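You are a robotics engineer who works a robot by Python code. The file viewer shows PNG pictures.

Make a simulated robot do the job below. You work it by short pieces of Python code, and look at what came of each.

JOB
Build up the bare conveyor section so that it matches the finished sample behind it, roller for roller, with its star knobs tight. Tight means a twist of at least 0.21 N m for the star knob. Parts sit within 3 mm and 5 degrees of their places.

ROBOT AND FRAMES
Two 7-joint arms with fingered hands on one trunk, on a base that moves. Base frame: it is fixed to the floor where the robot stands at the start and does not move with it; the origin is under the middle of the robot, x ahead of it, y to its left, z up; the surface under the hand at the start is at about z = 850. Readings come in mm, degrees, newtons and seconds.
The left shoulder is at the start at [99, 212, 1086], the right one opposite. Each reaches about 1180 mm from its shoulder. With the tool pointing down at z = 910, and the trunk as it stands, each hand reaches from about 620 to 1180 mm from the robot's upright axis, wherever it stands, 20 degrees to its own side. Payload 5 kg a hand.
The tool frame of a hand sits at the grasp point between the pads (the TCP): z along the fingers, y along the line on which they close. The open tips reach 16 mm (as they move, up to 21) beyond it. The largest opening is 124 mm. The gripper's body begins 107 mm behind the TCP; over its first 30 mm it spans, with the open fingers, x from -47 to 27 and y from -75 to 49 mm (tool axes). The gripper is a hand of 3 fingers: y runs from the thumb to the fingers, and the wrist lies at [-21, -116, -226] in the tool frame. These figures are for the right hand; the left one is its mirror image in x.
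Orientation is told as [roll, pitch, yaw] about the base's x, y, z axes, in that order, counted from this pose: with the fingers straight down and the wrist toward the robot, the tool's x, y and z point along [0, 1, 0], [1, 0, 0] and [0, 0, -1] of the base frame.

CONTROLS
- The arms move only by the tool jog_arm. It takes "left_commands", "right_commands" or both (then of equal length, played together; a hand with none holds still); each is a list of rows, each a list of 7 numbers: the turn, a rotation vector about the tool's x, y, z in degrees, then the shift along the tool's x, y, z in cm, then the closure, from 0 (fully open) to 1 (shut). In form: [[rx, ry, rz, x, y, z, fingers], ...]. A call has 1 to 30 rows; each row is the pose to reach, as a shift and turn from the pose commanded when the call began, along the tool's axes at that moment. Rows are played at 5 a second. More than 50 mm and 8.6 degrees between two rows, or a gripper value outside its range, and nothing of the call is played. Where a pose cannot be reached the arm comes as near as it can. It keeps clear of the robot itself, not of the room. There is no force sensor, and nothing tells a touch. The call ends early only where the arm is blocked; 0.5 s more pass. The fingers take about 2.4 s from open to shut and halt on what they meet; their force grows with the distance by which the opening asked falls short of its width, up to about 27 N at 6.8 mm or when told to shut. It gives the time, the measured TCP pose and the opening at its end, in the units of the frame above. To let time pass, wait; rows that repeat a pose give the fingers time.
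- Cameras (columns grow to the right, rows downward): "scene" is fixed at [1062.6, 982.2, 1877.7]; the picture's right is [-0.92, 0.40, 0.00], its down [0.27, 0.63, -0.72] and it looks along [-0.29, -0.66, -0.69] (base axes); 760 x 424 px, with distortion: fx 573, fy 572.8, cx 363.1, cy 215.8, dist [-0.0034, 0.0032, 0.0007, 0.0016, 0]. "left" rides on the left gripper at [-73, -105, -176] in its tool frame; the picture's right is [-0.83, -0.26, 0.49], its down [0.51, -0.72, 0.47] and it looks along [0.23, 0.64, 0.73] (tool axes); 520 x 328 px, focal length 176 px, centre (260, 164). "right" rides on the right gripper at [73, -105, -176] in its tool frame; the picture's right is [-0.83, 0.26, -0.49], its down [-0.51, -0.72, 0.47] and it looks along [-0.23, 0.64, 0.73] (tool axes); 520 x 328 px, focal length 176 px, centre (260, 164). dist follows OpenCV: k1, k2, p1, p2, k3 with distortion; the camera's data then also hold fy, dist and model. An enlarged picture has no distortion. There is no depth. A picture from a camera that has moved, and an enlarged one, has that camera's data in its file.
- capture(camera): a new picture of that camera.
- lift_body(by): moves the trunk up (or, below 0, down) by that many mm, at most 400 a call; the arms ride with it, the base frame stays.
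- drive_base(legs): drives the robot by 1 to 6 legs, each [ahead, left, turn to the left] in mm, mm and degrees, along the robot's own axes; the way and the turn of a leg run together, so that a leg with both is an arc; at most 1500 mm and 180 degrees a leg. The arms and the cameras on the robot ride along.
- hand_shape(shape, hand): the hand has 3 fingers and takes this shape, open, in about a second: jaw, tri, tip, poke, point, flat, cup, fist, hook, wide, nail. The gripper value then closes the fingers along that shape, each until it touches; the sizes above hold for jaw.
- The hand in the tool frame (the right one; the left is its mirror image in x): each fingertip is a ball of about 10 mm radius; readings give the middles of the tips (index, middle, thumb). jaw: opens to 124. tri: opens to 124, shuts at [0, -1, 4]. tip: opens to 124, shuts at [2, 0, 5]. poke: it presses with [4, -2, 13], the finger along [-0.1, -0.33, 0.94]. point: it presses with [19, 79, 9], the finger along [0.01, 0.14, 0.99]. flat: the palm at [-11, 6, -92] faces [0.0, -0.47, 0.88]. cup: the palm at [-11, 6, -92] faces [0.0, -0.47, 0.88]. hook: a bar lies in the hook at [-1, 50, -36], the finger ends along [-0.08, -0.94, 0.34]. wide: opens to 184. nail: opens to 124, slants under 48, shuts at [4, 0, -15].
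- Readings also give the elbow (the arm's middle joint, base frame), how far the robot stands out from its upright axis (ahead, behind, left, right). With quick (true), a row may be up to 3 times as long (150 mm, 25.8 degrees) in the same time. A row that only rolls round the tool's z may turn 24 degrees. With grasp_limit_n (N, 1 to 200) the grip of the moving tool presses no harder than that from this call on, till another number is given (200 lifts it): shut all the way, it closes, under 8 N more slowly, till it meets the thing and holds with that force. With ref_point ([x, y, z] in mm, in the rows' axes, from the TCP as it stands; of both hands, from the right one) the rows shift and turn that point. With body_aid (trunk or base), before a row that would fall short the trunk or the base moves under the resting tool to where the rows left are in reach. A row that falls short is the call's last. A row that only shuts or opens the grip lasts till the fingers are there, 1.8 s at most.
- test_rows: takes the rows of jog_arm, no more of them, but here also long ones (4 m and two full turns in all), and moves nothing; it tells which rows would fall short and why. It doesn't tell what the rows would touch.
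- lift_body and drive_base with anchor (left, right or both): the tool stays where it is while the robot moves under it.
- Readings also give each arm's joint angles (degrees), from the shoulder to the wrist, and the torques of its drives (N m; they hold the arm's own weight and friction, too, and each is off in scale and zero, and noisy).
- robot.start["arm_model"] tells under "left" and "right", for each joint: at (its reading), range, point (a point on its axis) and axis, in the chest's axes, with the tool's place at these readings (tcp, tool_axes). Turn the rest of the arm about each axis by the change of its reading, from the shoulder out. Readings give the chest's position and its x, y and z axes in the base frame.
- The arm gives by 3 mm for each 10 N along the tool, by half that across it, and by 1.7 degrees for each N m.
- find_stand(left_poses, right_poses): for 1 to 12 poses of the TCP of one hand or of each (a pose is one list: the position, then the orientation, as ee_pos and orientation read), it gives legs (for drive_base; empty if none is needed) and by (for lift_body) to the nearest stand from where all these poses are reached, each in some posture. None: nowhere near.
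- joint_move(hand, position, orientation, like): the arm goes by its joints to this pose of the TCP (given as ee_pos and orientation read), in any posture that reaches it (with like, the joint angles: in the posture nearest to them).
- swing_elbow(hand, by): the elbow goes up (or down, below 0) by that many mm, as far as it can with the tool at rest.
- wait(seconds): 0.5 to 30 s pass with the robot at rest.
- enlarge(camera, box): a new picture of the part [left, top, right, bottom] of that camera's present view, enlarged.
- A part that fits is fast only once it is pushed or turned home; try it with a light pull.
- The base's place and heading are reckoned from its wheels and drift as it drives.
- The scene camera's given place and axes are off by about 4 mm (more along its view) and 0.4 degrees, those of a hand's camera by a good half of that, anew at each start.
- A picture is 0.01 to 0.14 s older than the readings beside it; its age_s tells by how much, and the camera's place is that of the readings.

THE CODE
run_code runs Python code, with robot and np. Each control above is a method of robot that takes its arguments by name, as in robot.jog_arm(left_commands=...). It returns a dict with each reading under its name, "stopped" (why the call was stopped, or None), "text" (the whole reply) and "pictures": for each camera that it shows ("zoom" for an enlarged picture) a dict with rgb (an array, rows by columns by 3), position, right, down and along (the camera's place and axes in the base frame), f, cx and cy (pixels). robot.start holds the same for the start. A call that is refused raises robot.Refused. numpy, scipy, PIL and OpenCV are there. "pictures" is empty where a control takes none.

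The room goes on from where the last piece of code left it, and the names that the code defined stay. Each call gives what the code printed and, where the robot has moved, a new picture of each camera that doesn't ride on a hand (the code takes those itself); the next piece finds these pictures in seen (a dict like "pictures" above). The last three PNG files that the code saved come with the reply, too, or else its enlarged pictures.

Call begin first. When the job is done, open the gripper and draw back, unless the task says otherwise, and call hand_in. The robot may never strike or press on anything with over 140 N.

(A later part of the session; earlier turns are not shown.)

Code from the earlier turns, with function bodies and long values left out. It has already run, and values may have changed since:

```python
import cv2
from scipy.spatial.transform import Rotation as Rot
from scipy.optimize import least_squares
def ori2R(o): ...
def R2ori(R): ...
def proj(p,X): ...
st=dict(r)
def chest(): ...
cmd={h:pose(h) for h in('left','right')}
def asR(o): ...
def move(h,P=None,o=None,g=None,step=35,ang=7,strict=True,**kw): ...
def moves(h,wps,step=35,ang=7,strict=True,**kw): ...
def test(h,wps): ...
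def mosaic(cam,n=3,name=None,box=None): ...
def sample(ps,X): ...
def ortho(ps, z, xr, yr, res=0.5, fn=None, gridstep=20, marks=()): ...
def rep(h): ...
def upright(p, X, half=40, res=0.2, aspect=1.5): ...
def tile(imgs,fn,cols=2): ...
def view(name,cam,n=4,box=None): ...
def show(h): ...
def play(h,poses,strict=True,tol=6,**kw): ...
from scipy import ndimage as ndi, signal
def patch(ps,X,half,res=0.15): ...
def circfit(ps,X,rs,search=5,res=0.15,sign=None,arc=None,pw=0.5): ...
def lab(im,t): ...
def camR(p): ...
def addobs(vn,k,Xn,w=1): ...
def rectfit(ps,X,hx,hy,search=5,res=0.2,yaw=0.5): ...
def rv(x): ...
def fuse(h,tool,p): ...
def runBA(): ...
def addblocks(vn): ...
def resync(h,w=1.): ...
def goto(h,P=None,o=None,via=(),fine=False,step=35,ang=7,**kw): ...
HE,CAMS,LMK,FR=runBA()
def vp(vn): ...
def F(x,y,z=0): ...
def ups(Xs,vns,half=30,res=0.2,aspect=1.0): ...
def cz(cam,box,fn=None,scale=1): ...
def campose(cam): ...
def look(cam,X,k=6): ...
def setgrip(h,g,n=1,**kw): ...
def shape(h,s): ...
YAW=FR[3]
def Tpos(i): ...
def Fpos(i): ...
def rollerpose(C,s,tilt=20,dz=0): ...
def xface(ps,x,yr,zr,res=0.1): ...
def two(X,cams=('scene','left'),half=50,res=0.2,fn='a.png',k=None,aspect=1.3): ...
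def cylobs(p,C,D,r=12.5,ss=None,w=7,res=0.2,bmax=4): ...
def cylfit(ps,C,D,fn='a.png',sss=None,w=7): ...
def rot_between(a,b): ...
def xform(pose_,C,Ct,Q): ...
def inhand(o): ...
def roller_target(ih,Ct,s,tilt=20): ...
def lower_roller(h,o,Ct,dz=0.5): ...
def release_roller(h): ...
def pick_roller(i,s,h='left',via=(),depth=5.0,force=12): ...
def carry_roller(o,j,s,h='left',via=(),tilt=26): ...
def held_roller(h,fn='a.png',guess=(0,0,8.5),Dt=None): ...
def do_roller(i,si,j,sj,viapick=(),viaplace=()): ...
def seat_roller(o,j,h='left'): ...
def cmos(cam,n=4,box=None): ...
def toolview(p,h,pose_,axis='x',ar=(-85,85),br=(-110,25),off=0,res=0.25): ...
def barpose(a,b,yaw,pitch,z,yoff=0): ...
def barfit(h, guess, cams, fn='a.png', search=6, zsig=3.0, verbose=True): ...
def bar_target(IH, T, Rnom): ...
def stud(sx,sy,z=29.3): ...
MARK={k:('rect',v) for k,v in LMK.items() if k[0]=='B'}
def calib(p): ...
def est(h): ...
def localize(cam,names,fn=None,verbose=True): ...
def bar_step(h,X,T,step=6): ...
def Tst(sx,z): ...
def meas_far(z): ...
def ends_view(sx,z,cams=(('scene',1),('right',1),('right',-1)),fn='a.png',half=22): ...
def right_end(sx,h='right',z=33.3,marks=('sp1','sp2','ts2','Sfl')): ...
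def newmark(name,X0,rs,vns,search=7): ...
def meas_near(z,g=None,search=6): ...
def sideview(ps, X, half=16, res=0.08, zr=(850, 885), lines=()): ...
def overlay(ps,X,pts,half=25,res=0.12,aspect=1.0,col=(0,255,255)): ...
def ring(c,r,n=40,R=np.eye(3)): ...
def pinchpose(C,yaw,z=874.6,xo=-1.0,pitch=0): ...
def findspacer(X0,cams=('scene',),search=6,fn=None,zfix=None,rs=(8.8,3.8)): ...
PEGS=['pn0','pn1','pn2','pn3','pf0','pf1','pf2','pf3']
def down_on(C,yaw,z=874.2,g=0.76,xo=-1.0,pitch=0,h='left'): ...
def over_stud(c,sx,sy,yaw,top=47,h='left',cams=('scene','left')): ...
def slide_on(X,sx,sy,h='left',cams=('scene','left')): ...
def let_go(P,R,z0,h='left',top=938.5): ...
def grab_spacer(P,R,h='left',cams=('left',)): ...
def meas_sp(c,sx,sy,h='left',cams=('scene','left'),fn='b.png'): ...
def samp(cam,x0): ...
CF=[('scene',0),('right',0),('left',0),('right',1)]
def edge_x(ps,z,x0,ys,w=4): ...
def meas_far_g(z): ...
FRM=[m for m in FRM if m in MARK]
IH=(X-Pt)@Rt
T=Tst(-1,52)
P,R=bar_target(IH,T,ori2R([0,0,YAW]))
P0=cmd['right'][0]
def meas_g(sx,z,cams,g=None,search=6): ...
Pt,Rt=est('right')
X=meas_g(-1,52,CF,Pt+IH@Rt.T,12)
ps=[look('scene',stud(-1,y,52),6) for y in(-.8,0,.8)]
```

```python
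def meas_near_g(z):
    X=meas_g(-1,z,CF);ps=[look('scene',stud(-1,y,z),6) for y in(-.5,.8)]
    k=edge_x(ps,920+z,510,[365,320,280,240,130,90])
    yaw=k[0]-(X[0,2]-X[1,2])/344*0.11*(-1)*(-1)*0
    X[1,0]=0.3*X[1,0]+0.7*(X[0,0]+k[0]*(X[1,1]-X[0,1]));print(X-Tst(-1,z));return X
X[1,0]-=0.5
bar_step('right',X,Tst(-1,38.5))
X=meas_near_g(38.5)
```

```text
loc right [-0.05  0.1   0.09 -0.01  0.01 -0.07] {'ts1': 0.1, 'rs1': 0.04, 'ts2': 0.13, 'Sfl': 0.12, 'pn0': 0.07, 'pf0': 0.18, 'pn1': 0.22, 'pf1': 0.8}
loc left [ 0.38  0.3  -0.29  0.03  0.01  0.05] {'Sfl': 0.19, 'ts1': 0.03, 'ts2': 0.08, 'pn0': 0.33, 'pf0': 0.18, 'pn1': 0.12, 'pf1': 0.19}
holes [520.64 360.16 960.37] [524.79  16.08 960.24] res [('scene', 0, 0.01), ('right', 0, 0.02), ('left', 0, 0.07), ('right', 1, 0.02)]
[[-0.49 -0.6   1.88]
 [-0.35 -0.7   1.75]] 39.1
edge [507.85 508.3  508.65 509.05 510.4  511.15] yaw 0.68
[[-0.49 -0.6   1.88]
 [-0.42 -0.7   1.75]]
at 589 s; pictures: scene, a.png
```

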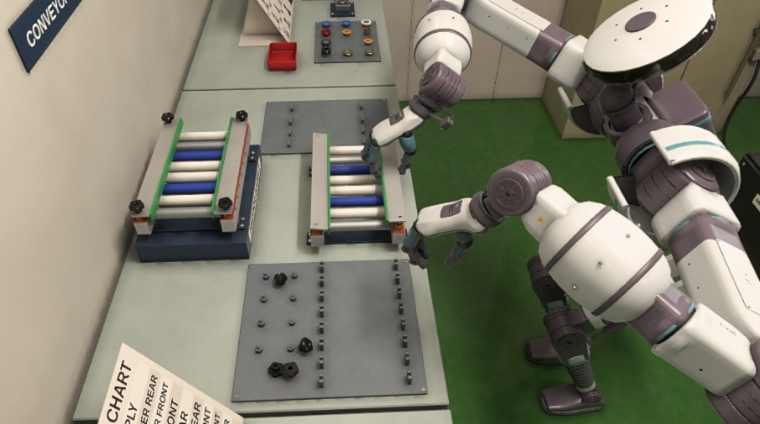

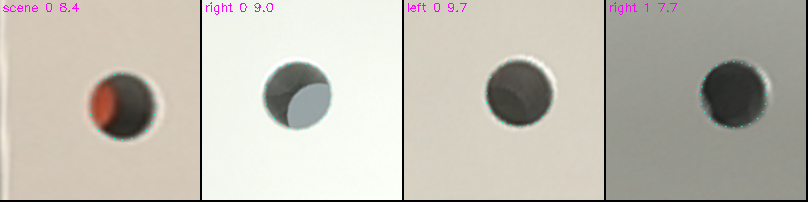

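```python
P,R=cmd['right'];P=P+[0.3,0.4,0]
moves('right',[(P+[0,0,-3],R),(P+[0,0,-12],R)],step=2)
ends_view(-1,24,(('scene',1),('right',1),('right',-1)));show('right')
```

```text
right P [533.52 190.34 947.1 ] ori [0.5 0.2 0.5] gap 39.1 q [144.6, 41.2, -100.2, 126.2, -114.2, 80.1, -91.8] elbow [ 328.38 -267.81 1211.1 ] t 590.5
at 590 s; pictures: scene, a.png
```

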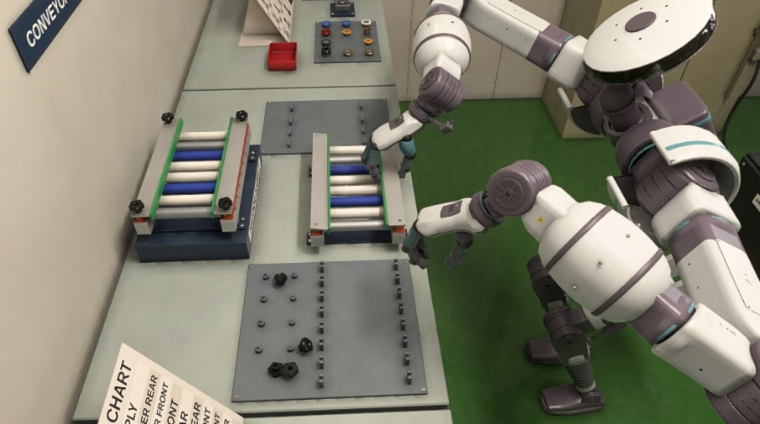

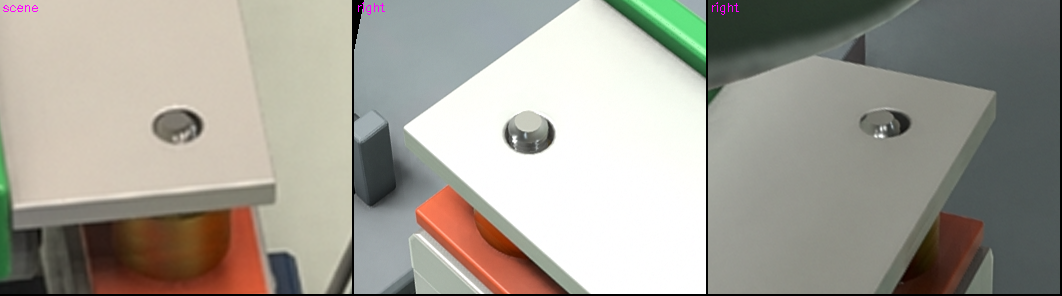

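```python
P,R=cmd['right'];move('right',P+[0,0,-6],R,step=2);show('right')
setgrip('right',0.53,2);P,R=cmd['right']
move('right',P+[0,0,35],R,step=10)
ends_view(-1,22,(('scene',1),('left',1),('right',1),('right',-1)))
goto('right',[600,-200,1060],[0,0,0],via=[(P+[0,0,100],R)])
KN={'K1':[795,463,872],'K2':[734,644,872],'K3':[762,697,872],'K4':[791,690,868]}
KV={k:[] for k in KN}
def knobviews(cam,keys):
    if cam!='scene':localize(cam,['ts1','ts2','Sfl']+PEGS)
    for k in keys:
        u,v=proj(campose(cam),KN[k])
        if cam=='scene' or(30<u<490 and 25<v<303):KV[k].append(look(cam,KN[k]))
knobviews('scene',KN)
goto('left',[740,720,980],[0,10,60],via=[([560,620,1040],[0,0,20])]);knobviews('left',KN)
goto('left',[800,780,990],[0,15,0]);knobviews('left',KN)
goto('left',[690,640,980],[0,0,20]);knobviews('left',KN)
goto('left',[780,530,980],[0,15,40]);knobviews('left',KN)
tile([lab(upright(p,KN[k],28,0.22),k) for k in KN for p in KV[k]],'b.png',5);print({k:len(v) for k,v in KV.items()})
```

```text
right P [533.39 189.86 942.7 ] ori [0.5 0.1 0.5] gap 39.1 q [144.1, 41.2, -100.4, 126.3, -114.8, 80.0, -91.6] elbow [ 330.9  -268.77 1213.  ] t 591.3
loc left [-0.16  0.33  0.43  0.03  0.   -0.05] {'pn1': 0.07, 'pn2': 0.16, 'pn3': 0.51, 'pf1': 0.45, 'pf2': 0.2, 'pf3': 0.24}
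loc left [ 0.24  0.31 -0.16  0.04 -0.03  0.01] {'ts2': 0.05, 'pn1': 0.23, 'pn2': 0.1, 'pn3': 0.19, 'pf0': 0.02, 'pf1': 0.17, 'pf2': 0.16, 'pf3': 0.09}
loc left [ 0.18  0.24 -0.53  0.03  0.04 -0.02] {'ts2': 0.03, 'pn0': 0.05, 'pn1': 0.11, 'pn2': 0.1, 'pn3': 0.14, 'pf0': 0.05, 'pf1': 0.14, 'pf2': 0.14, 'pf3': 0.12}
loc left [ 0.42 -1.06 -0.22 -0.1  -0.03  0.02] {'ts2': 0.17, 'pn0': 0.14, 'pn1': 0.24, 'pn2': 0.05, 'pf0': 0.4, 'pf1': 2.38, 'pf2': 0.32}
{'K1': 4, 'K2': 5, 'K3': 5, 'K4': 5}
at 609 s; pictures: scene, a.png, b.png
```

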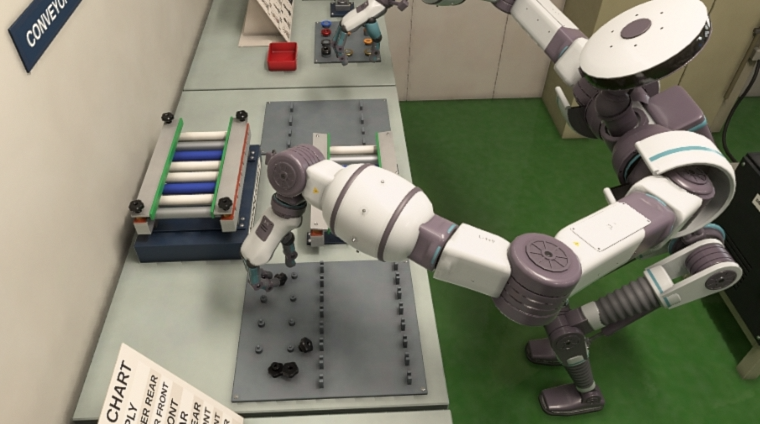

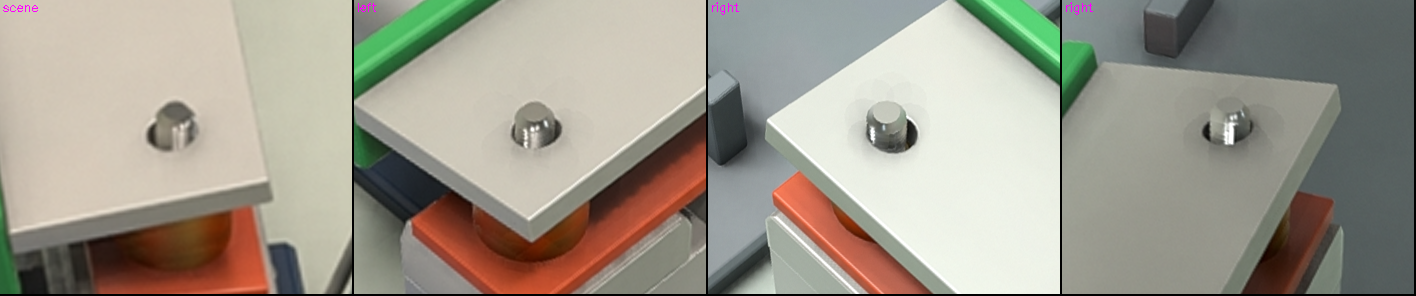

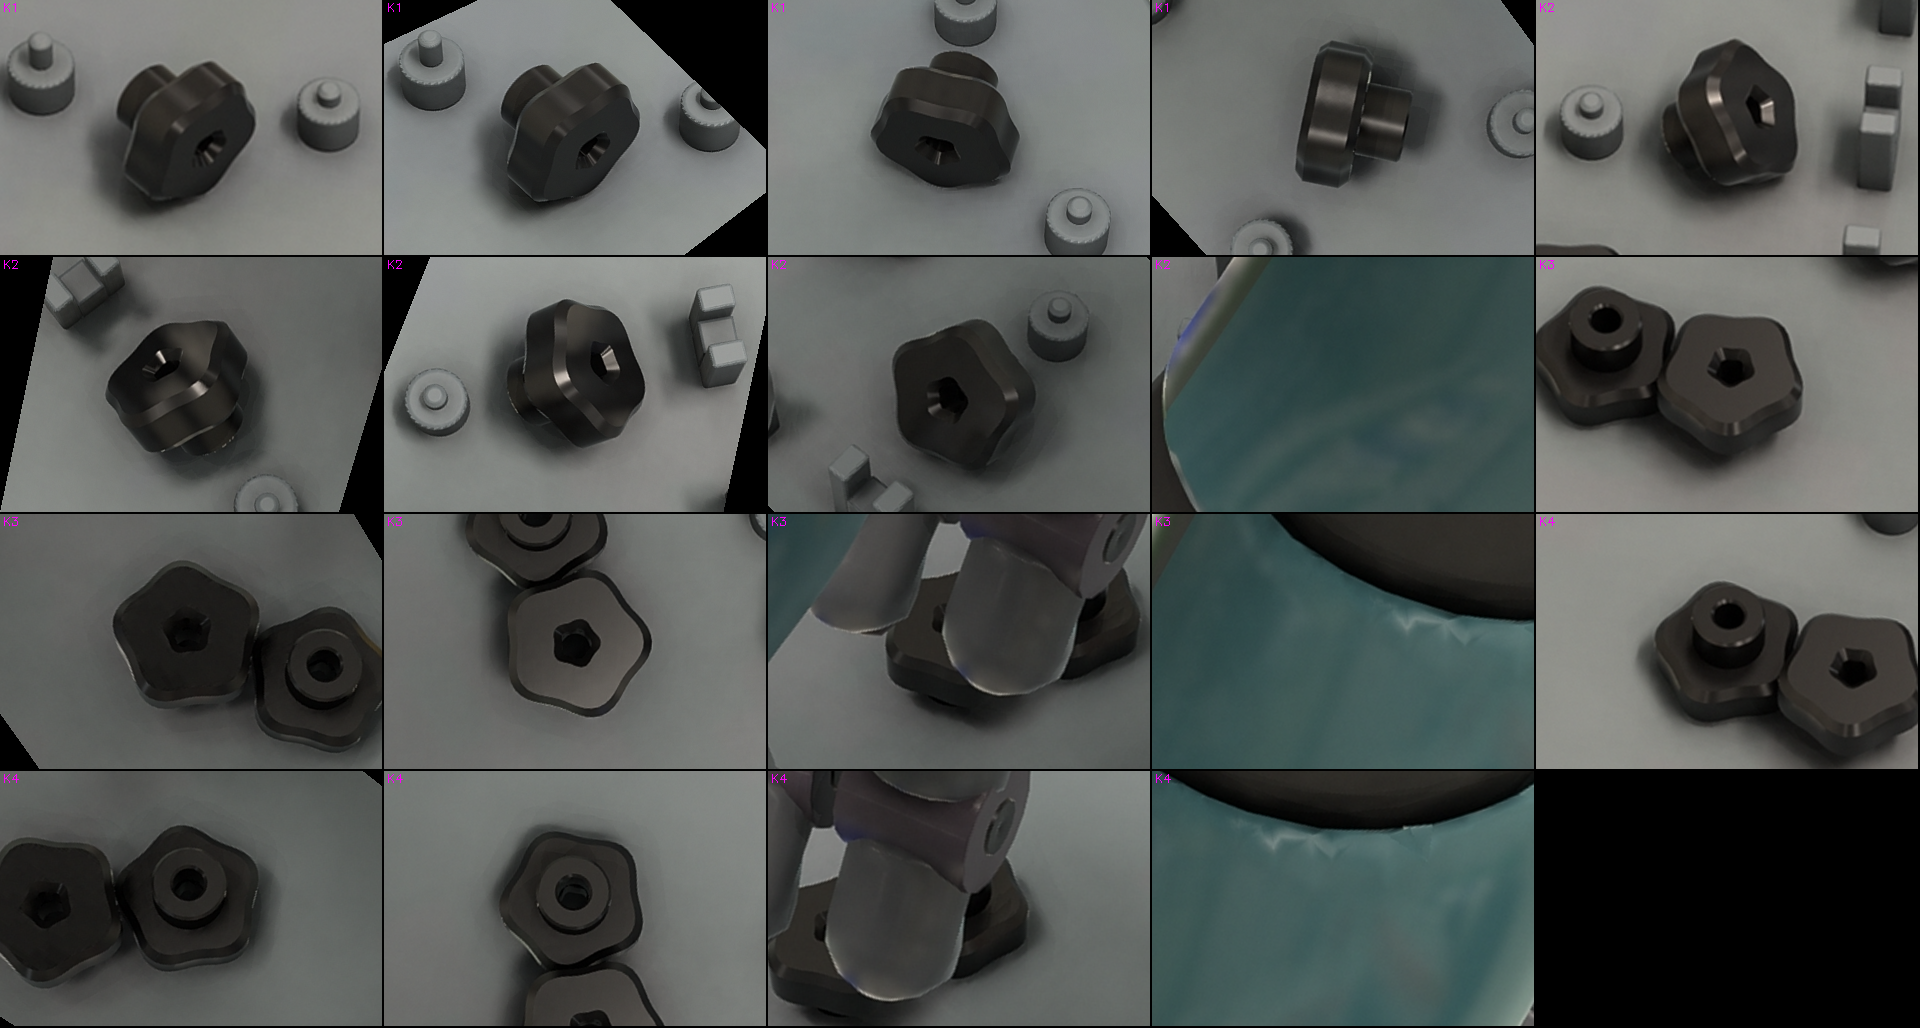

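```python
KS=np.array([15.3,1.2,22.,10.,8.,1.7])  # r0, lobe, height, hub height, hub radius, chamfer
def knobrings(ks,n=120):
    r0,a,H,hh,rh,c=ks;t=np.linspace(0,2*np.pi,n,endpoint=False);rr=r0+a*np.cos(5*t)
    def rg(r,z):return np.stack([r*np.cos(t),r*np.sin(t),np.full(n,z)],-1)
    head=[rg(rr-c*.8,hh)]+[rg(rr,z) for z in np.linspace(hh+c,H-c,5)]+[rg(rr-c*.8,H)]
    hub=[rg(rh-.4+0*t,0)]+[rg(rh+0*t,z) for z in np.linspace(.4,hh,5)]
    return np.array(head),np.array(hub)
def vcam(p,X,half,res):
    o=p['position'];d=X-o;L=np.linalg.norm(d);d/=L;rt=np.cross(d,[0,0,1.]);rt/=np.linalg.norm(rt);dn=np.cross(d,rt)
    return dict(position=o,right=rt,down=dn,along=d,f=L/res,cx=half/res,cy=half/res,rgb=upright(p,X,half,res,1.0))
def knobfit(ps,P,R,ks=None,fitshape=False,iters=(3.5,2.5,1.5,1.0),fn=None,prior=None,occ=None,thr=1.5,res=0.15):
    ks=KS.copy() if ks is None else ks.copy();P=np.array(P,float);R=np.array(R,float);P0,Ra=P.copy(),R.copy()
    vs=[vcam(p,P+R@[0,0,13],27,res) for p in ps]
    gs=[cv2.GaussianBlur(np.log(v['rgb'].astype(np.float32).mean(2)+12),(0,0),1.2) for v in vs]
    for w in iters:
        data=[];dbg=[]
        head,hub=knobrings(ks);allp=np.r_[head.reshape(-1,3),hub.reshape(-1,3)]
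        for v,g in zip(vs,gs):
            N=g.shape[0];m=np.zeros((N*2,N*2),np.uint8)
            for part in(head,hub):
                q=(proj(v,part@R.T+P)*2+0.5)*16;q=np.round(q).astype(np.int32)
                for ring_ in q:cv2.fillPoly(m,[ring_],255,8,4)
                for a,b in zip(q[:-1],q[1:]):
                    for i in range(0,len(a)):cv2.fillConvexPoly(m,np.array([a[i-1],a[i],b[i],b[i-1]]),255,8,4)
            mf=cv2.GaussianBlur(cv2.resize(m,(N,N),interpolation=cv2.INTER_AREA).astype(np.float32)/255,(0,0),2.)
            q=proj(v,allp@R.T+P);val=ndi.map_coordinates(mf,q[:,::-1].T,order=1)
            idx=np.where((val<0.62))[0]
            gy,gx=np.gradient(mf);nrm=-np.stack([ndi.map_coordinates(x,q[idx,::-1].T,order=1) for x in(gx,gy)],-1);nrm/=np.linalg.norm(nrm,axis=1,keepdims=True)+1e-9
            if occ is not None:
                keep=np.ones(len(idx),bool);Xw=allp[idx]@R.T+P;dd=Xw-v['position'];Ld=np.linalg.norm(dd,axis=1);dd/=Ld[:,None]
                for c,r_ in occ:
                    e=c-v['position'];t=dd@e;keep&=~((np.linalg.norm(e-t[:,None]*dd,axis=1)<r_)&(t<Ld+3))
                idx=idx[keep];nrm=nrm[keep]
            s=np.arange(-w/res,w/res+.1,0.5);pts=q[idx][:,None,:]+s[None,:,None]*nrm[:,None,:]
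            pr=ndi.map_coordinates(g,[pts[...,1],pts[...,0]],order=1);dg=np.gradient(pr,axis=1)*200
            k=dg.argmax(1);ok=(dg.max(1)>thr)&(k>0)&(k<len(s)-1);tgt=pts[np.arange(len(idx)),k]
            data.append((v,idx[ok],nrm[ok],tgt[ok],np.clip(dg.max(1)[ok]/6,0.3,1)));dbg.append((q[idx],tgt[ok]))
        def f(x):
            k2=ks+(x[6:] if fitshape else 0);h_,u_=knobrings(k2);ap=np.r_[h_.reshape(-1,3),u_.reshape(-1,3)]
            R2=rv(x[3:6])@R;P2=P+x[:3]+(R-R2)@[0,0,13]
            r=np.concatenate([((proj(v,ap[i]@R2.T+P2)-t)*n).sum(1)*res*wt for v,i,n,t,wt in data])
            r=np.sign(r)*np.sqrt(np.log1p((r/(0.15*w+0.05))**2))
            pr=[x[:3]/10,x[3:6]/30]+([x[6:]/3] if fitshape else [])
            if prior is not None: pr+=[prior(P2,R2)]
            return np.r_[r*0.4,np.concatenate(pr)]
        x=least_squares(f,np.zeros(12 if fitshape else 6),diff_step=None).x
        R2=rv(x[3:6])@R;P=P+x[:3]+(R-R2)@[0,0,13];R=R2
        if fitshape:ks=ks+x[6:]
    if fn:
        ims=[]
        for v,(a,b) in zip(vs,dbg):
            im=np.clip(v['rgb'].astype(float)*1.5,0,255).astype(np.uint8)
            for p_ in a:cv2.circle(im,(int(round(p_[0])),int(round(p_[1]))),0,(0,255,255),1)
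            ims.append(im)
        if fn=='ret':return P,R,ks,ims
        tile(ims,fn,min(4,len(ims)))
    return P,R,ks
def kR(axis,lobe):
    z=np.array(axis,float);z/=np.linalg.norm(z);x=np.array(lobe,float);x-=z*(x@z);x/=np.linalg.norm(x);return np.array([x,np.cross(z,x),z]).T
def kinfo(P,R):
    z=R[:,2];print('hub end',P,'head mid',P+R@[0,0,16],'axis az',np.degrees(np.arctan2(z[1],z[0])).round(1),'el',np.degrees(np.arcsin(z[2])).round(1),'lobe az',np.round(np.degrees(np.arctan2(R[1,0],R[0,0]))%72,1))
KP={};ims=[]
P,R,ks,im=knobfit(KV['K1']+[vp(v)[int(np.argmin([np.linalg.norm(proj(p,KN['K1'])-[260,164]) for p in vp(v)]))] for v in('Rj','Rf')],[807,456,872.5],kR([-.85,.52,0],[0,0,1]),fitshape=True,iters=(5,4,3,2,1.5,1,1),fn='ret');kinfo(P,R);print(ks);KP['K1']=(P,R);ims+=im
KS=ks
P,R,_,im=knobfit(KV['K2'][:4],[747,643,864],kR([-.8,0,.6],[0,0,1]),iters=(5,4,3,2,1.5,1,1),fn='ret');kinfo(P,R);KP['K2']=(P,R);ims+=im
P,R,_,im=knobfit(KV['K3'][:3],[762,697,858],kR([0,0,1],[0,1,0]),iters=(3,2,1.5,1,1),fn='ret');kinfo(P,R);KP['K3']=(P,R);ims+=im
P,R,_,im=knobfit(KV['K4'][:3],[791,691,880],kR([0,0,-1],[1,0,0]),iters=(3,2,1.5,1,1),fn='ret');kinfo(P,R);KP['K4']=(P,R);ims+=im
tile(ims,'a.png',4)
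```

```text
hub end [807.17 457.17 874.32] head mid [794.29 466.66 874.39] axis az 143.6 el 0.2 lobe az 37.6
[15.   -1.06 21.65 10.17  7.62  1.82]
hub end [744.28 642.4  864.06] head mid [731.77 641.53 874.  ] axis az -176.0 el 38.4 lobe az 41.3
hub end [759.51 694.85 856.5 ] head mid [762.38 697.65 871.99] axis az 44.3 el 75.5 lobe az 0.5
hub end [792.05 689.92 880.74] head mid [790.85 690.64 864.8 ] axis az 149.2 el -85.0 lobe az 42.0
at 609 s; pictures: a.png
```

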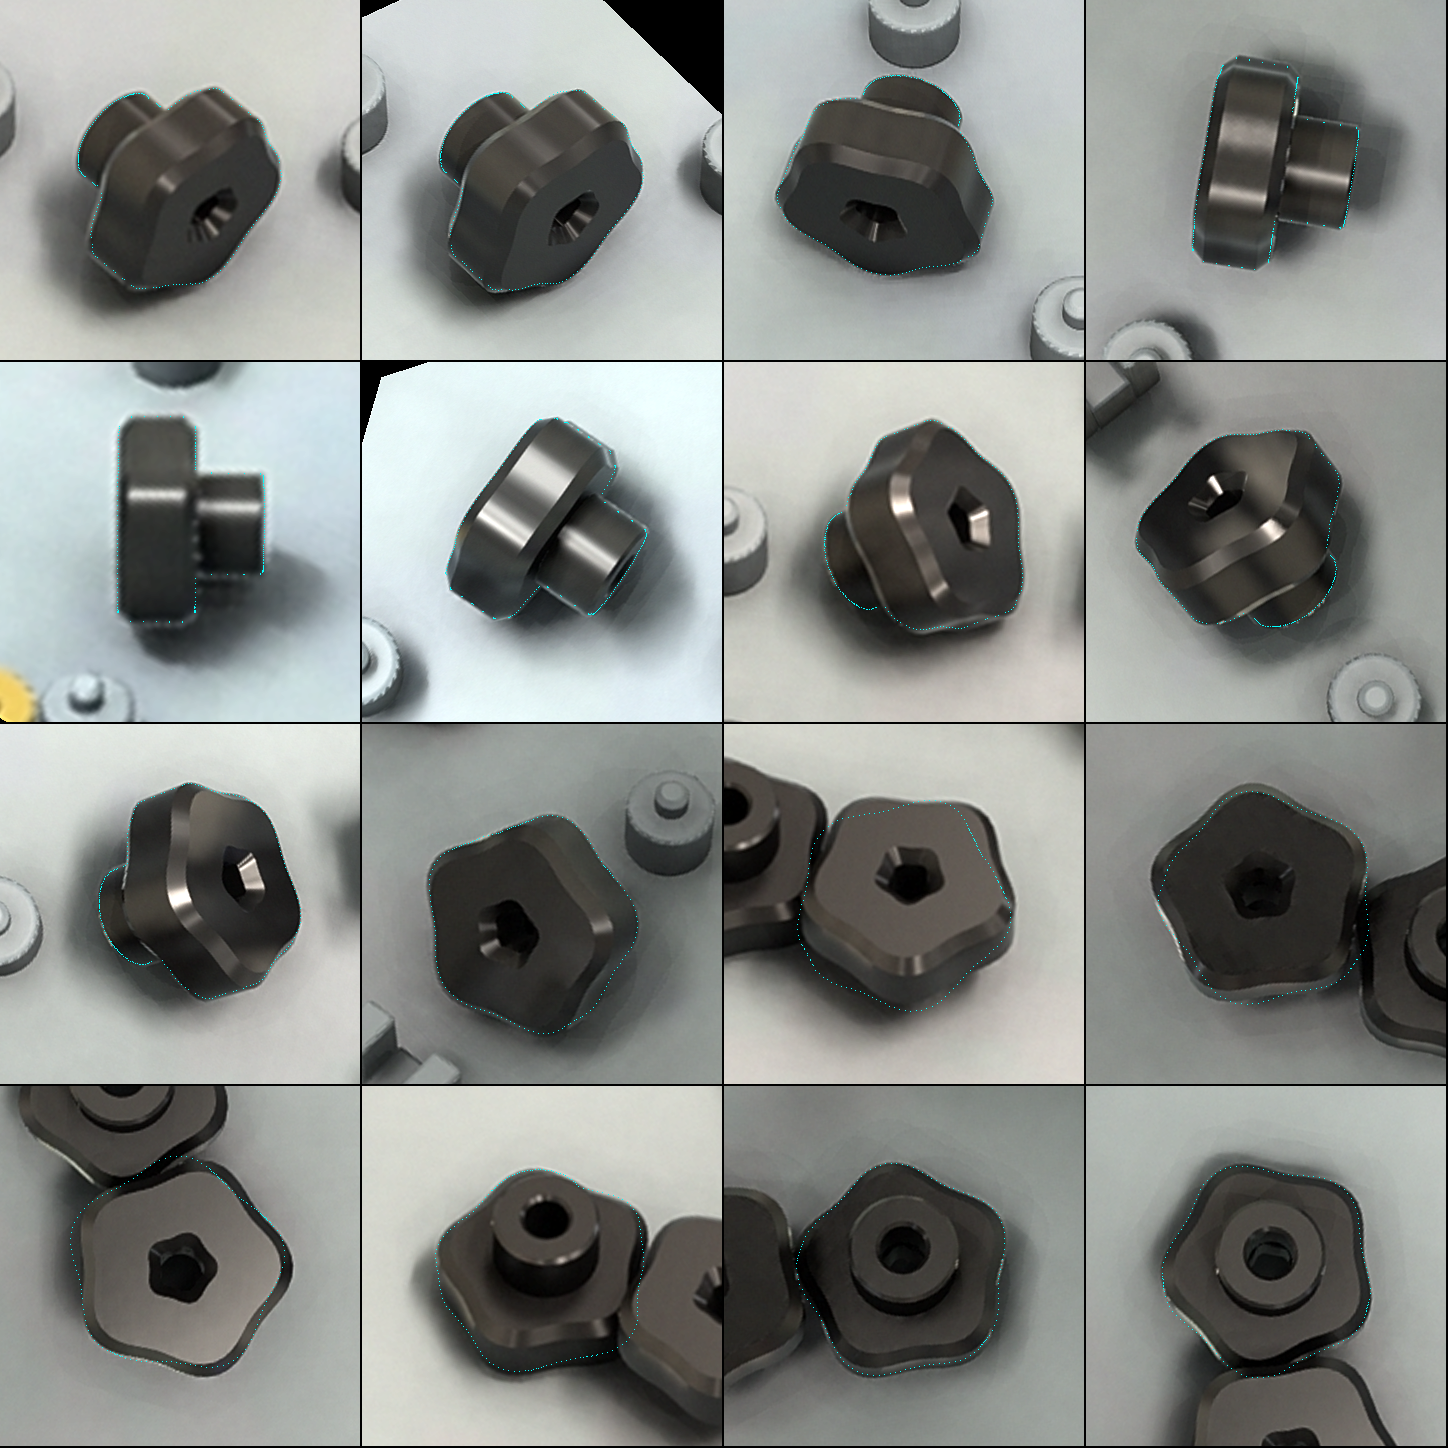

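```python
KS=np.array([15.05,1.06,21.8,10.1,7.7,1.8])
for k in('K1','K2'): KP[k]=(KP[k][0],KP[k][1]@rv([0,0,36]))
def upprior(z0,sg=1,sz=0.3,sa=0.3): return lambda P,R:np.r_[(P[2]-z0)/sz,np.degrees(R[:2,2])/sa]
def fit_standing(ps,xy,z0,sg=1,lobes=(0,18,36,54),**kw):
    best=None
    for l in lobes:
        P,R,_=knobfit(ps,[xy[0],xy[1],z0],kR([0,0,sg],[np.cos(np.radians(l)),np.sin(np.radians(l)),0]),iters=(3,2,1.5,1,1),prior=upprior(z0),**kw)
        s=knobscore(ps,P,R)
        if best is None or s>best[0]:best=(s,P,R)
    return best[1:]
def knobscore(ps,P,R):
    # darkness step across the rim outline
    t=np.linspace(0,2*np.pi,90,endpoint=False);s=0
    for p in ps:
        for z in(KS[3]+KS[5],KS[2]-KS[5]):
            v=[]
            for d in(-.6,.6):
                rr=KS[0]+KS[1]*np.cos(5*t)+d;G=np.stack([rr*np.cos(t),rr*np.sin(t),0*t+z],-1)@R.T+P
                v.append(np.log(sample(p,G[None]).astype(float).mean(2)[0]+12))
            s+=np.clip(v[1]-v[0],0,0.5).mean()
    return s
ims=[]
P,R=fit_standing(KV['K3'][:3],[762,697],858);P,R,_,im=knobfit(KV['K3'][:3],P,R,iters=(1,),prior=upprior(858),fn='ret');kinfo(P,R);KP['K3']=(P,R);ims+=im
P,R=fit_standing(KV['K4'][:3],[791,690.5],880,-1);P,R,_,im=knobfit(KV['K4'][:3],P,R,iters=(1,),prior=upprior(880),fn='ret');kinfo(P,R);KP['K4']=(P,R);ims+=im
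tile(ims,'a.png',3)
```

```text
hub end [761.08 697.23 858.29] head mid [761.06 697.24 874.29] axis az 144.8 el 89.9 lobe az 26.0
hub end [790.8  690.58 880.18] head mid [790.81 690.58 864.18] axis az -28.2 el -90.0 lobe az 5.9
at 609 s; pictures: a.png
```

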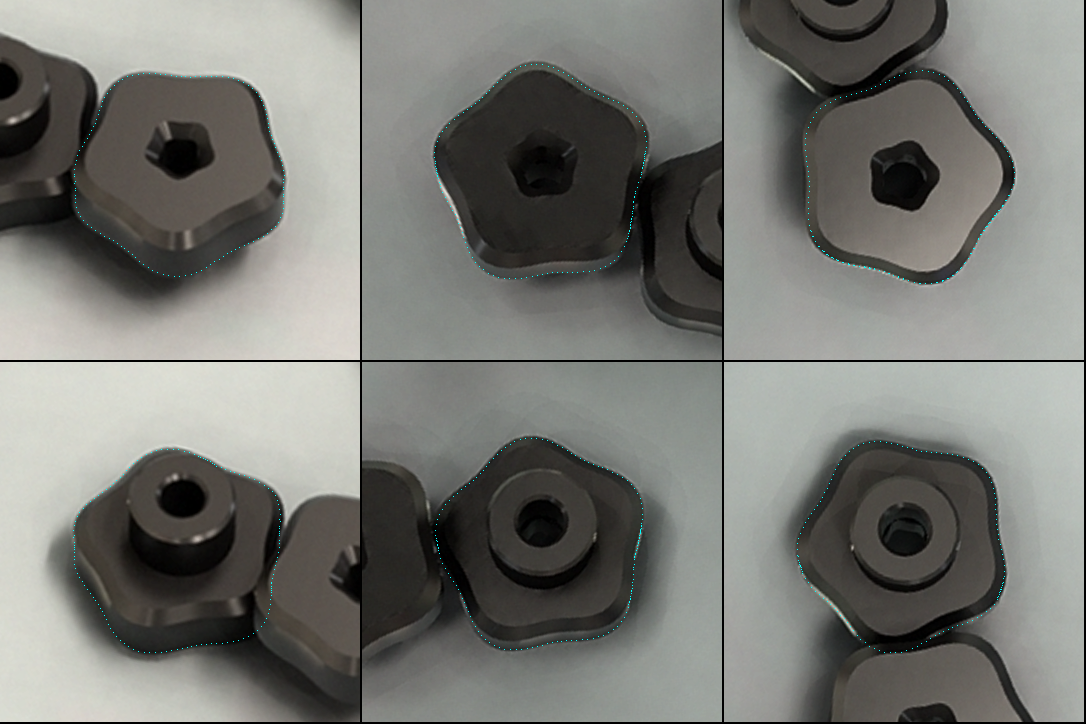

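```python
S0=stud(1,1,70)
goto('left',S0,[0,0,72],via=[([750,450,1000],[0,0,60],0.68)],fine=True);show('left')
def rep2():
    P,R=est('left');print(P-S0,R2ori(R),st['left_joint angles'],st['left_joint torques'][4:],chest()[0])
rep2()
for y in(36,0,-36,-72,-108,-36,72,-72,72):
    move('left',S0,[0,0,y-0.001],ang=8,tol=10) if abs(y-R2ori(cmd['left'][1])[2])<170 else None;rep2()
```

```text
left P [716.7  363.59 989.  ] ori [-0.1 -0.1 71.9] gap 37.8 q [150.0, 23.7, -108.8, 84.7, 82.5, -106.3, 125.3] elbow [ 388.94  606.89 1251.1 ] t 612.6
[ 1.08  0.27 -0.82] [-0.12 -0.05 71.87] [150.0, 23.7, -108.8, 84.7, 82.5, -106.3, 125.3] [-1.16, -0.45, 0.31] [ -48.63  232.73 1091.4 ]
[-0.28 -0.18  0.71] [ 0.14 -0.23 35.89] [150.6, 32.5, -107.5, 96.1, 72.9, -88.8, 97.6] [-1.29, 0.01, 0.3] [ -48.1   233.58 1095.2 ]
[ 1.69  1.29 -0.43] [-0.02 -0.14  0.12] [148.6, 40.9, -104.4, 99.5, 73.8, -68.5, 63.2] [-1.0, 0.79, 0.29] [ -48.24  233.95 1095.5 ]
[1.06 0.96 0.91] [  0.19  -0.52 -35.98] [144.7, 44.8, -99.3, 94.2, 93.6, -56.2, 15.2] [-0.3, 1.31, 0.3] [ -47.36  233.32 1090.5 ]
[0.11 0.29 2.81] [  0.    -0.27 -72.38] [137.6, 41.3, -89.9, 81.0, 117.5, -67.0, -35.0] [0.85, 0.99, 0.25] [ -48.06  232.63 1086.6 ]
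[0.03 0.46 1.33] [   0.22   -0.04 -107.91] [132.3, 32.3, -83.8, 64.7, 126.3, -89.7, -72.0] [0.9, 0.31, 0.31] [ -50.34  232.72 1097.  ]
[ 1.62 -0.61 -0.1 ] [  0.06  -0.33 -35.88] [142.7, 44.6, -98.9, 94.0, 92.7, -55.8, 15.4] [-0.26, 1.13, 0.27] [ -50.19  232.88 1101.7 ]
[ 1.41  0.19 -0.35] [-0.07 -0.09 72.08] [148.0, 23.8, -108.1, 84.5, 81.4, -106.5, 125.6] [-1.33, -0.56, 0.25] [ -49.69  232.97 1102.8 ]
[ 1.02  1.35 -0.36] [  0.29  -0.26 -72.24] [134.5, 41.4, -88.9, 81.0, 115.9, -66.2, -35.4] [0.57, 0.92, 0.33] [ -49.42  232.   1105.9 ]
[ 0.57  0.24 -0.22] [-0.03 -0.15 71.93] [149.5, 23.3, -110.7, 84.7, 83.1, -104.7, 125.9] [-1.31, -0.51, 0.24] [ -51.    231.93 1103.2 ]
at 634 s; pictures: scene
```

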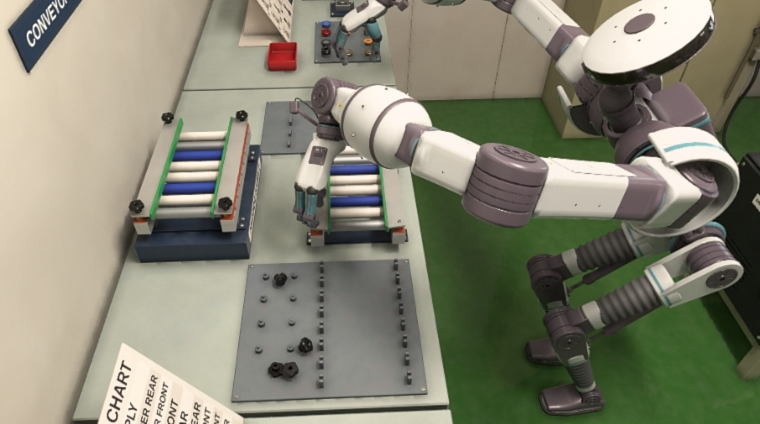

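```python
TRAYM=['ts1','ts2','Sfl']+PEGS
def knob_down(Pk,yaw,h='left',via=(),g=0.68,zt=878.0):
    R=ori2R([0,0,yaw]);P=np.array([Pk[0],Pk[1],zt])-R@[0,2.0,0]
    goto(h,P+[0,0,30],R,via=list(via)+[(P+[0,0,100],R,g)],fine=True)
    localize(h,TRAYM,verbose=False);resync(h)
    move(h,P+[0,0,5],R,step=8);localize(h,TRAYM,verbose=False);resync(h,0.8);move(h,P,R)
    localize(h,TRAYM);print(est(h)[0]-P,st[h+'_finger_gap'],st[h+'_fingertips']);show(h)
    return P,R
P,R=knob_down(KP['K3'][0],98)
two(KP['K3'][0]+[0,0,16],('scene','left'),half=35,res=0.14)
```

```text
loc left [-0.67  0.05 -0.09 -0.    0.03 -0.01] {'pn3': 0.24, 'pf2': 0.95, 'pf3': 0.25}
[ 0.13  0.33 -0.07] 37.4 [[-12.8, 29.6, 4.8], [12.3, 28.9, 4.9], [0.4, -31.2, 3.6]]
left P [763.48 695.18 877.5 ] ori [-0.1 -0.1 97.9] gap 37.4 q [142.4, 39.2, -118.2, 68.3, 77.3, -98.7, 122.5] elbow [ 347.72  724.32 1177.4 ] t 640.0
at 640 s; pictures: scene, a.png
```

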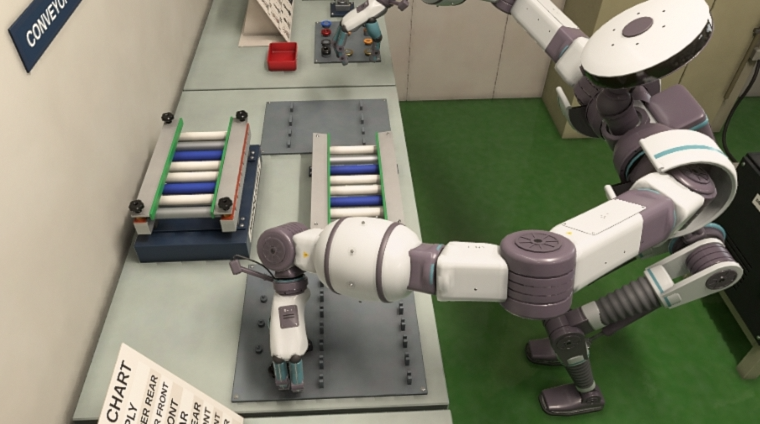

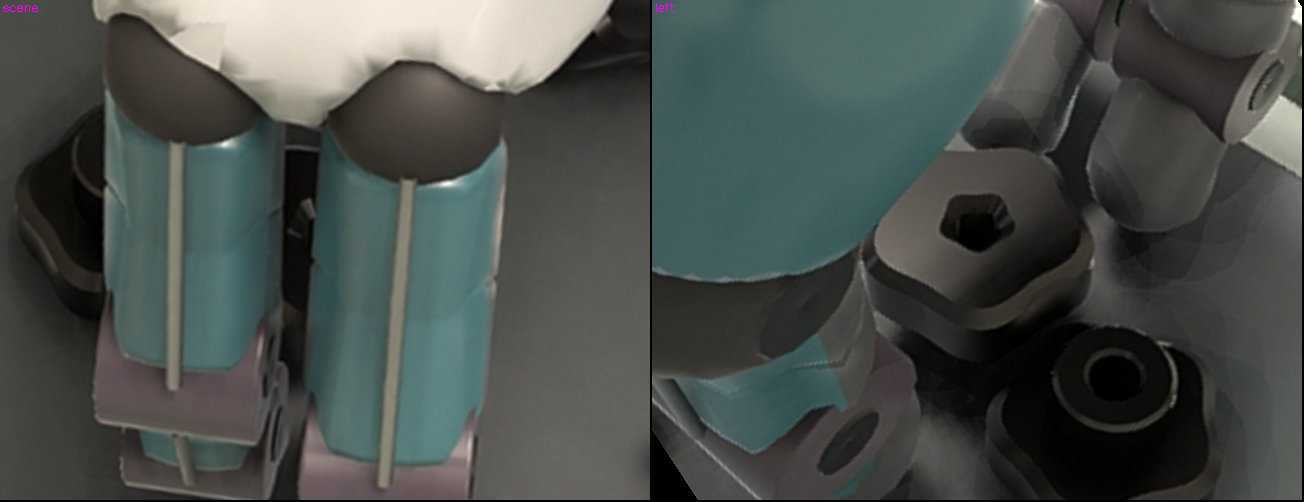

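```python
setgrip('left',1,1,grasp_limit_n=12);setgrip('left',1,2);print(st['left_finger_gap'],st['left_fingertips'])
Pt,Rt=est('left');KH=(Rt.T@(KP['K3'][0]-Pt),Rt.T@KP['K3'][1]);print(KH[0])
move('left',P+[0,0,30],R,step=7);print(st['left_finger_gap'],st['left_fingertips'])
move('left',P+[0,0,120],R)
goto('right',[700,20,1010],[0,-40,0],via=[([680,-100,1050],[0,-20,0],0.9)]);show('right')
def knob_to(KH,T,yaw):
    R=ori2R([0,0,yaw]);R=rot_between(R@KH[1][:,2],np.array([0,0,1.]))@R
    return T-R@KH[0],R
P,R=knob_to(KH,stud(1,1,42),15)
goto('left',P,R,via=[([P[0],P[1],1010],R)],fine=True);show('left')
def fingers_occ(h,pose_):
    P,R=pose_;t=np.array(st[h+'_fingertips']);o=[]
    for i,q in enumerate(t):
        d=np.array([0,-13,-23.]) if i==2 else np.array([0,11,-16.]) if i==0 else np.array([0,17,-12.])
        for s in(0,.35,.7,1):o.append((P+R@(q+s*d),11.5+1.5*s))
        o.append((P+R@(q+d+[0,np.sign(d[1])*4,-15]),14));o.append((P+R@(q+d+[0,np.sign(d[1])*9,-30]),15))
    return o
def held_knob(h,KH,cams,fn='a.png',iters=(2.5,2,1.5,1,1),marks=None):
    for c in cams:
        if c!='scene':localize(c,marks or ['ts1','ts2','rs1','rs3','pn0','pf0','pn1','pf1'],verbose=False)
    Pt,Rt=est(h);P0=Pt+Rt@KH[0];Ra=Rt@KH[1];ps=[look(c,P0+Ra@[0,0,13]) for c in cams]
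    pr=lambda P,R:np.r_[(P+R@[0,0,16]-P0-Ra@[0,0,16])/2.,Rot.from_matrix(R@Ra.T).as_rotvec(degrees=True)/5]
    P,R,_=knobfit(ps,P0,Ra,iters=iters,prior=pr,occ=fingers_occ(h,(Pt,Rt)),fn=fn)
    KH=(Rt.T@(P-Pt),Rt.T@R);print('hub',P,'tilt',np.degrees(R[:2,2]),'in tool',KH[0],np.degrees(KH[1][:2,2]));return P,R,KH
Pk,Rk,KH2=held_knob('left',KH,('scene','right','left'));print(Pk-stud(1,1,0))
two(stud(1,1,42),('scene','right','left'),half=35,res=0.16,fn='b.png',aspect=1.1)
```

```text
23.0 [[-11.6, 21.9, 5.0], [12.6, 22.1, 5.0], [-0.1, -22.8, 3.9]]
[ 1.21  1.27 21.1 ]
23.0 [[-11.6, 21.9, 5.0], [12.6, 22.1, 5.0], [-0.1, -22.8, 3.9]]
right P [ 700.06   20.76 1009.4 ] ori [  0.3 -40.2  -0.4] gap 12.1 q [134.5, 60.5, -96.8, 123.6, -163.0, 63.3, -94.1] elbow [ 237.63 -376.01 1119.7 ] t 647.1
left P [712.18 361.43 982.  ] ori [ 0.1 -0.5 15.1] gap 23.5 q [148.3, 37.9, -105.3, 100.2, 69.8, -77.3, 79.9] elbow [ 338.33  712.79 1226.5 ] t 652.1
hub [714.81 361.27 963.22] tilt [-0.52  1.86] in tool [-0.9   1.93 19.09] [2.03 0.51]
[-0.3  -1.76 43.23]
at 652 s; pictures: scene, a.png, b.png
```

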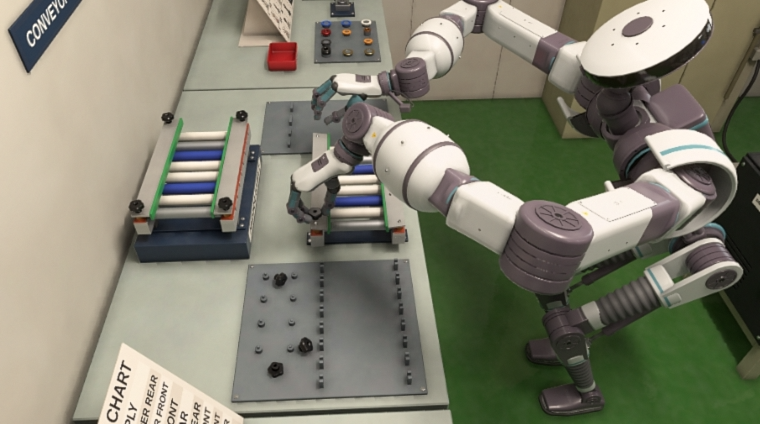

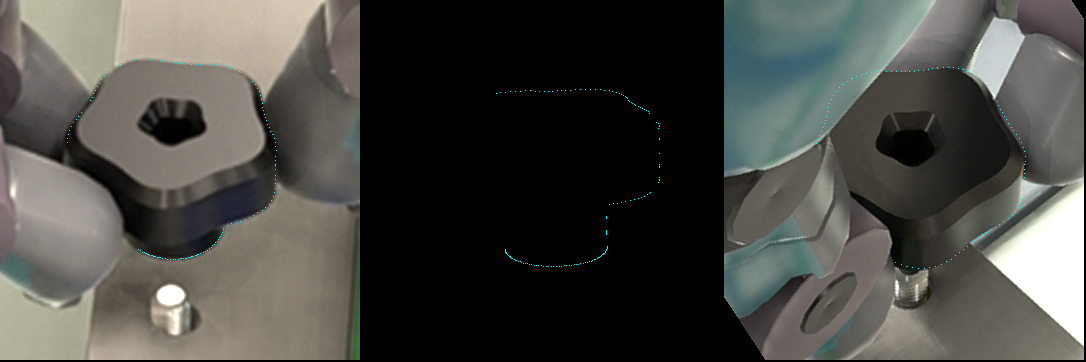

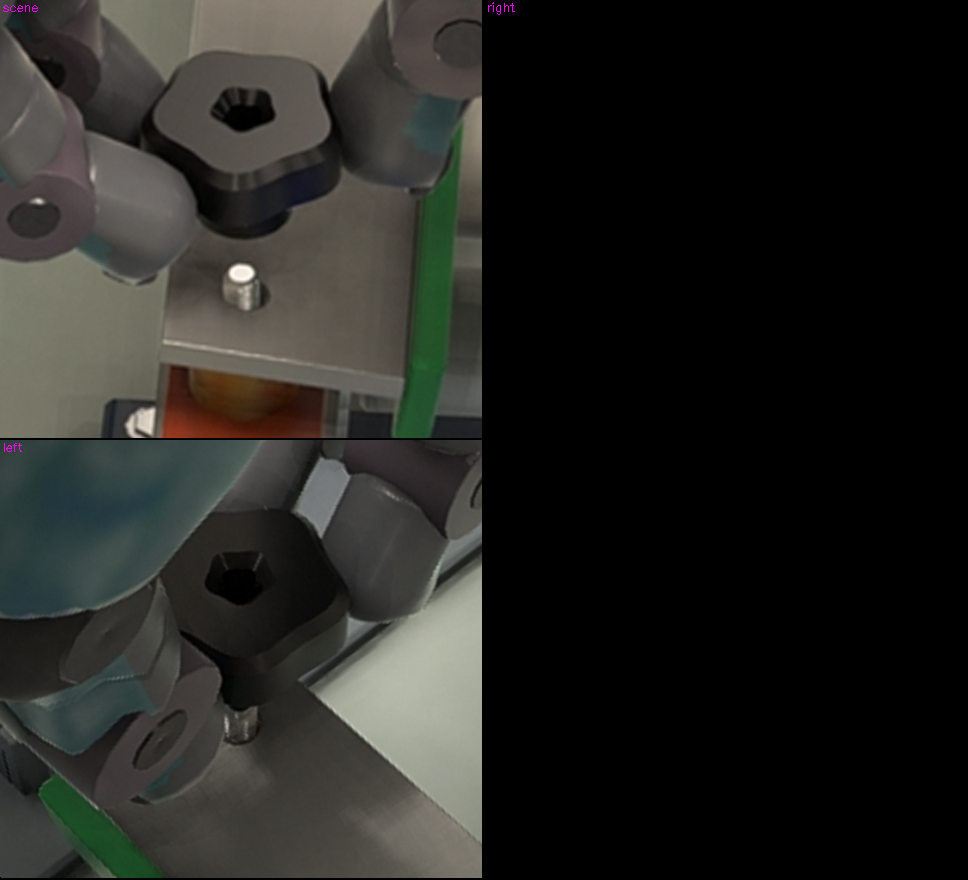

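```python
def predict(h,P,o,X):
    R=asR(o);t,Rm=HE[h];Rc=R@Rm;c=dict(position=np.array(P)+R@t,right=Rc[:,0],down=Rc[:,1],along=Rc[:,2],f=175.7,cx=260.,cy=164.)
    d=X-c['position'];return proj(c,X),c['position'],round(float(np.linalg.norm(d))),round(float(np.degrees(np.arcsin(-d[2]/np.linalg.norm(d)))))
for P_,o_ in(([700,100,1000],[0,-35,30]),([720,110,1000],[0,-35,40]),([700,110,1000],[0,-25,30])):
    print(predict('right',P_,o_,stud(1,1,35)))
goto('right',[720,110,1005],[0,-35,38]);show('right')
Pk,Rk,KH2=held_knob('left',KH2,('scene','right','left'));print(Pk-stud(1,1,0))
two(stud(1,1,42),('scene','right'),half=35,res=0.16,fn='b.png',aspect=1.1)
```

```text
(array([137.9, 121.5]), array([ 501.39,   71.13, 1086.22]), 385, 20)
(array([154.7 , 127.85]), array([ 529.42,   47.08, 1086.22]), 389, 20)
(array([148.67, 112.07]), array([ 516.81,   90.04, 1117.28]), 374, 26)
right P [ 721.84  111.92 1008.3 ] ori [ -0.3 -35.   38.4] gap 12.1 q [146.7, 55.9, -112.2, 108.4, -128.4, 15.0, -129.7] elbow [ 249.18 -355.3  1181.5 ] t 654.3
hub [715.13 362.14 963.8 ] tilt [0.16 1.02] in tool [-0.31  1.03 18.27] [1.07 0.88]
[ 0.02 -0.89 43.81]
at 654 s; pictures: scene, a.png, b.png
```

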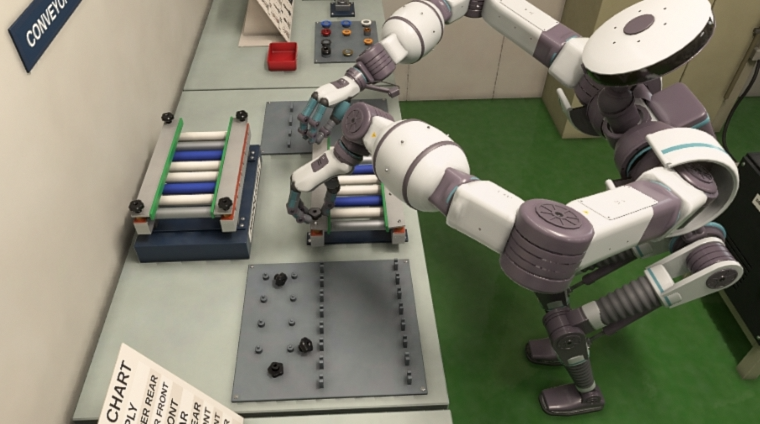

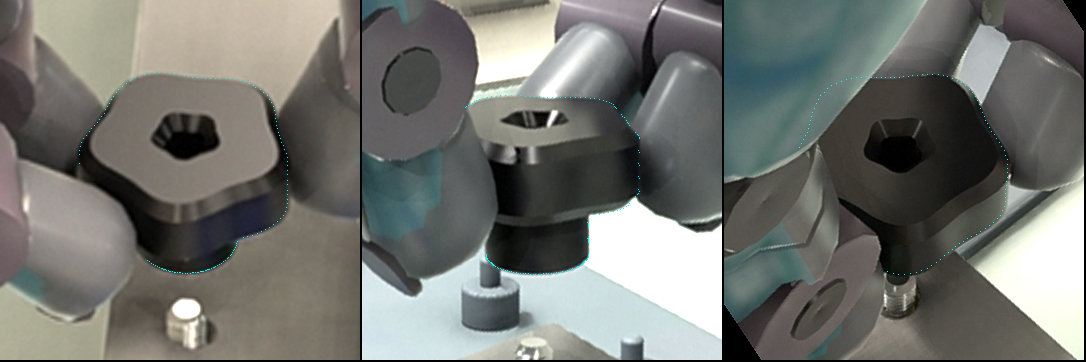

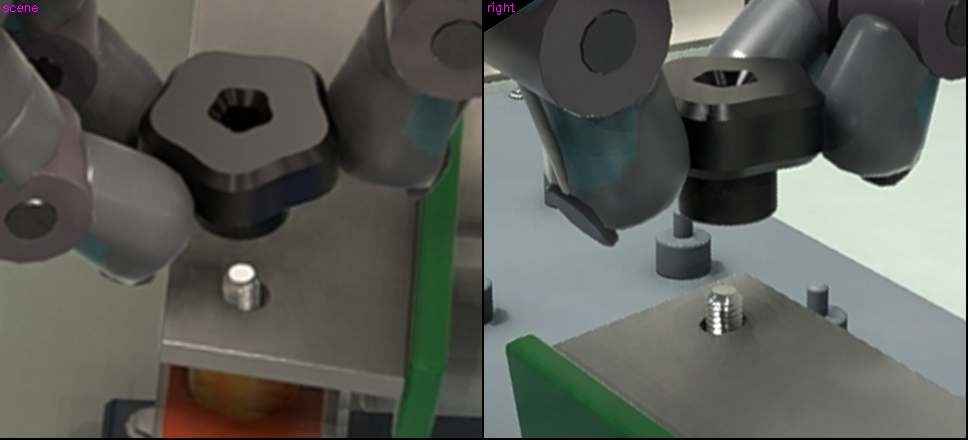

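```python
def knob_step(h,Pk,Rk,T,gain=1.,step=4):
    Q=rot_between(Rk[:,2],np.array([0,0,1.]));Q=Rot.from_rotvec(Rot.from_matrix(Q).as_rotvec()*gain).as_matrix()
    P,R=xform(cmd[h],Pk,T,Q);move(h,P,R,step=step)
KH=KH2
knob_step('left',Pk,Rk,stud(1,1,31),0.8)
Pk,Rk,KH=held_knob('left',KH,('scene','right','left'));print(Pk-stud(1,1,0));print(st['left_joint torques'])
two(stud(1,1,36),('scene','right'),half=25,res=0.11,fn='b.png',aspect=1.1)
```

```text
hub [715.22 362.07 949.49] tilt [0.13 0.92] in tool [ 0.1   1.84 18.95] [1.5  1.05]
[ 0.12 -0.96 29.5 ]
[39.49, -2.79, 19.69, -4.97, -1.29, 0.37, 0.3]
at 656 s; pictures: scene, a.png, b.png
```

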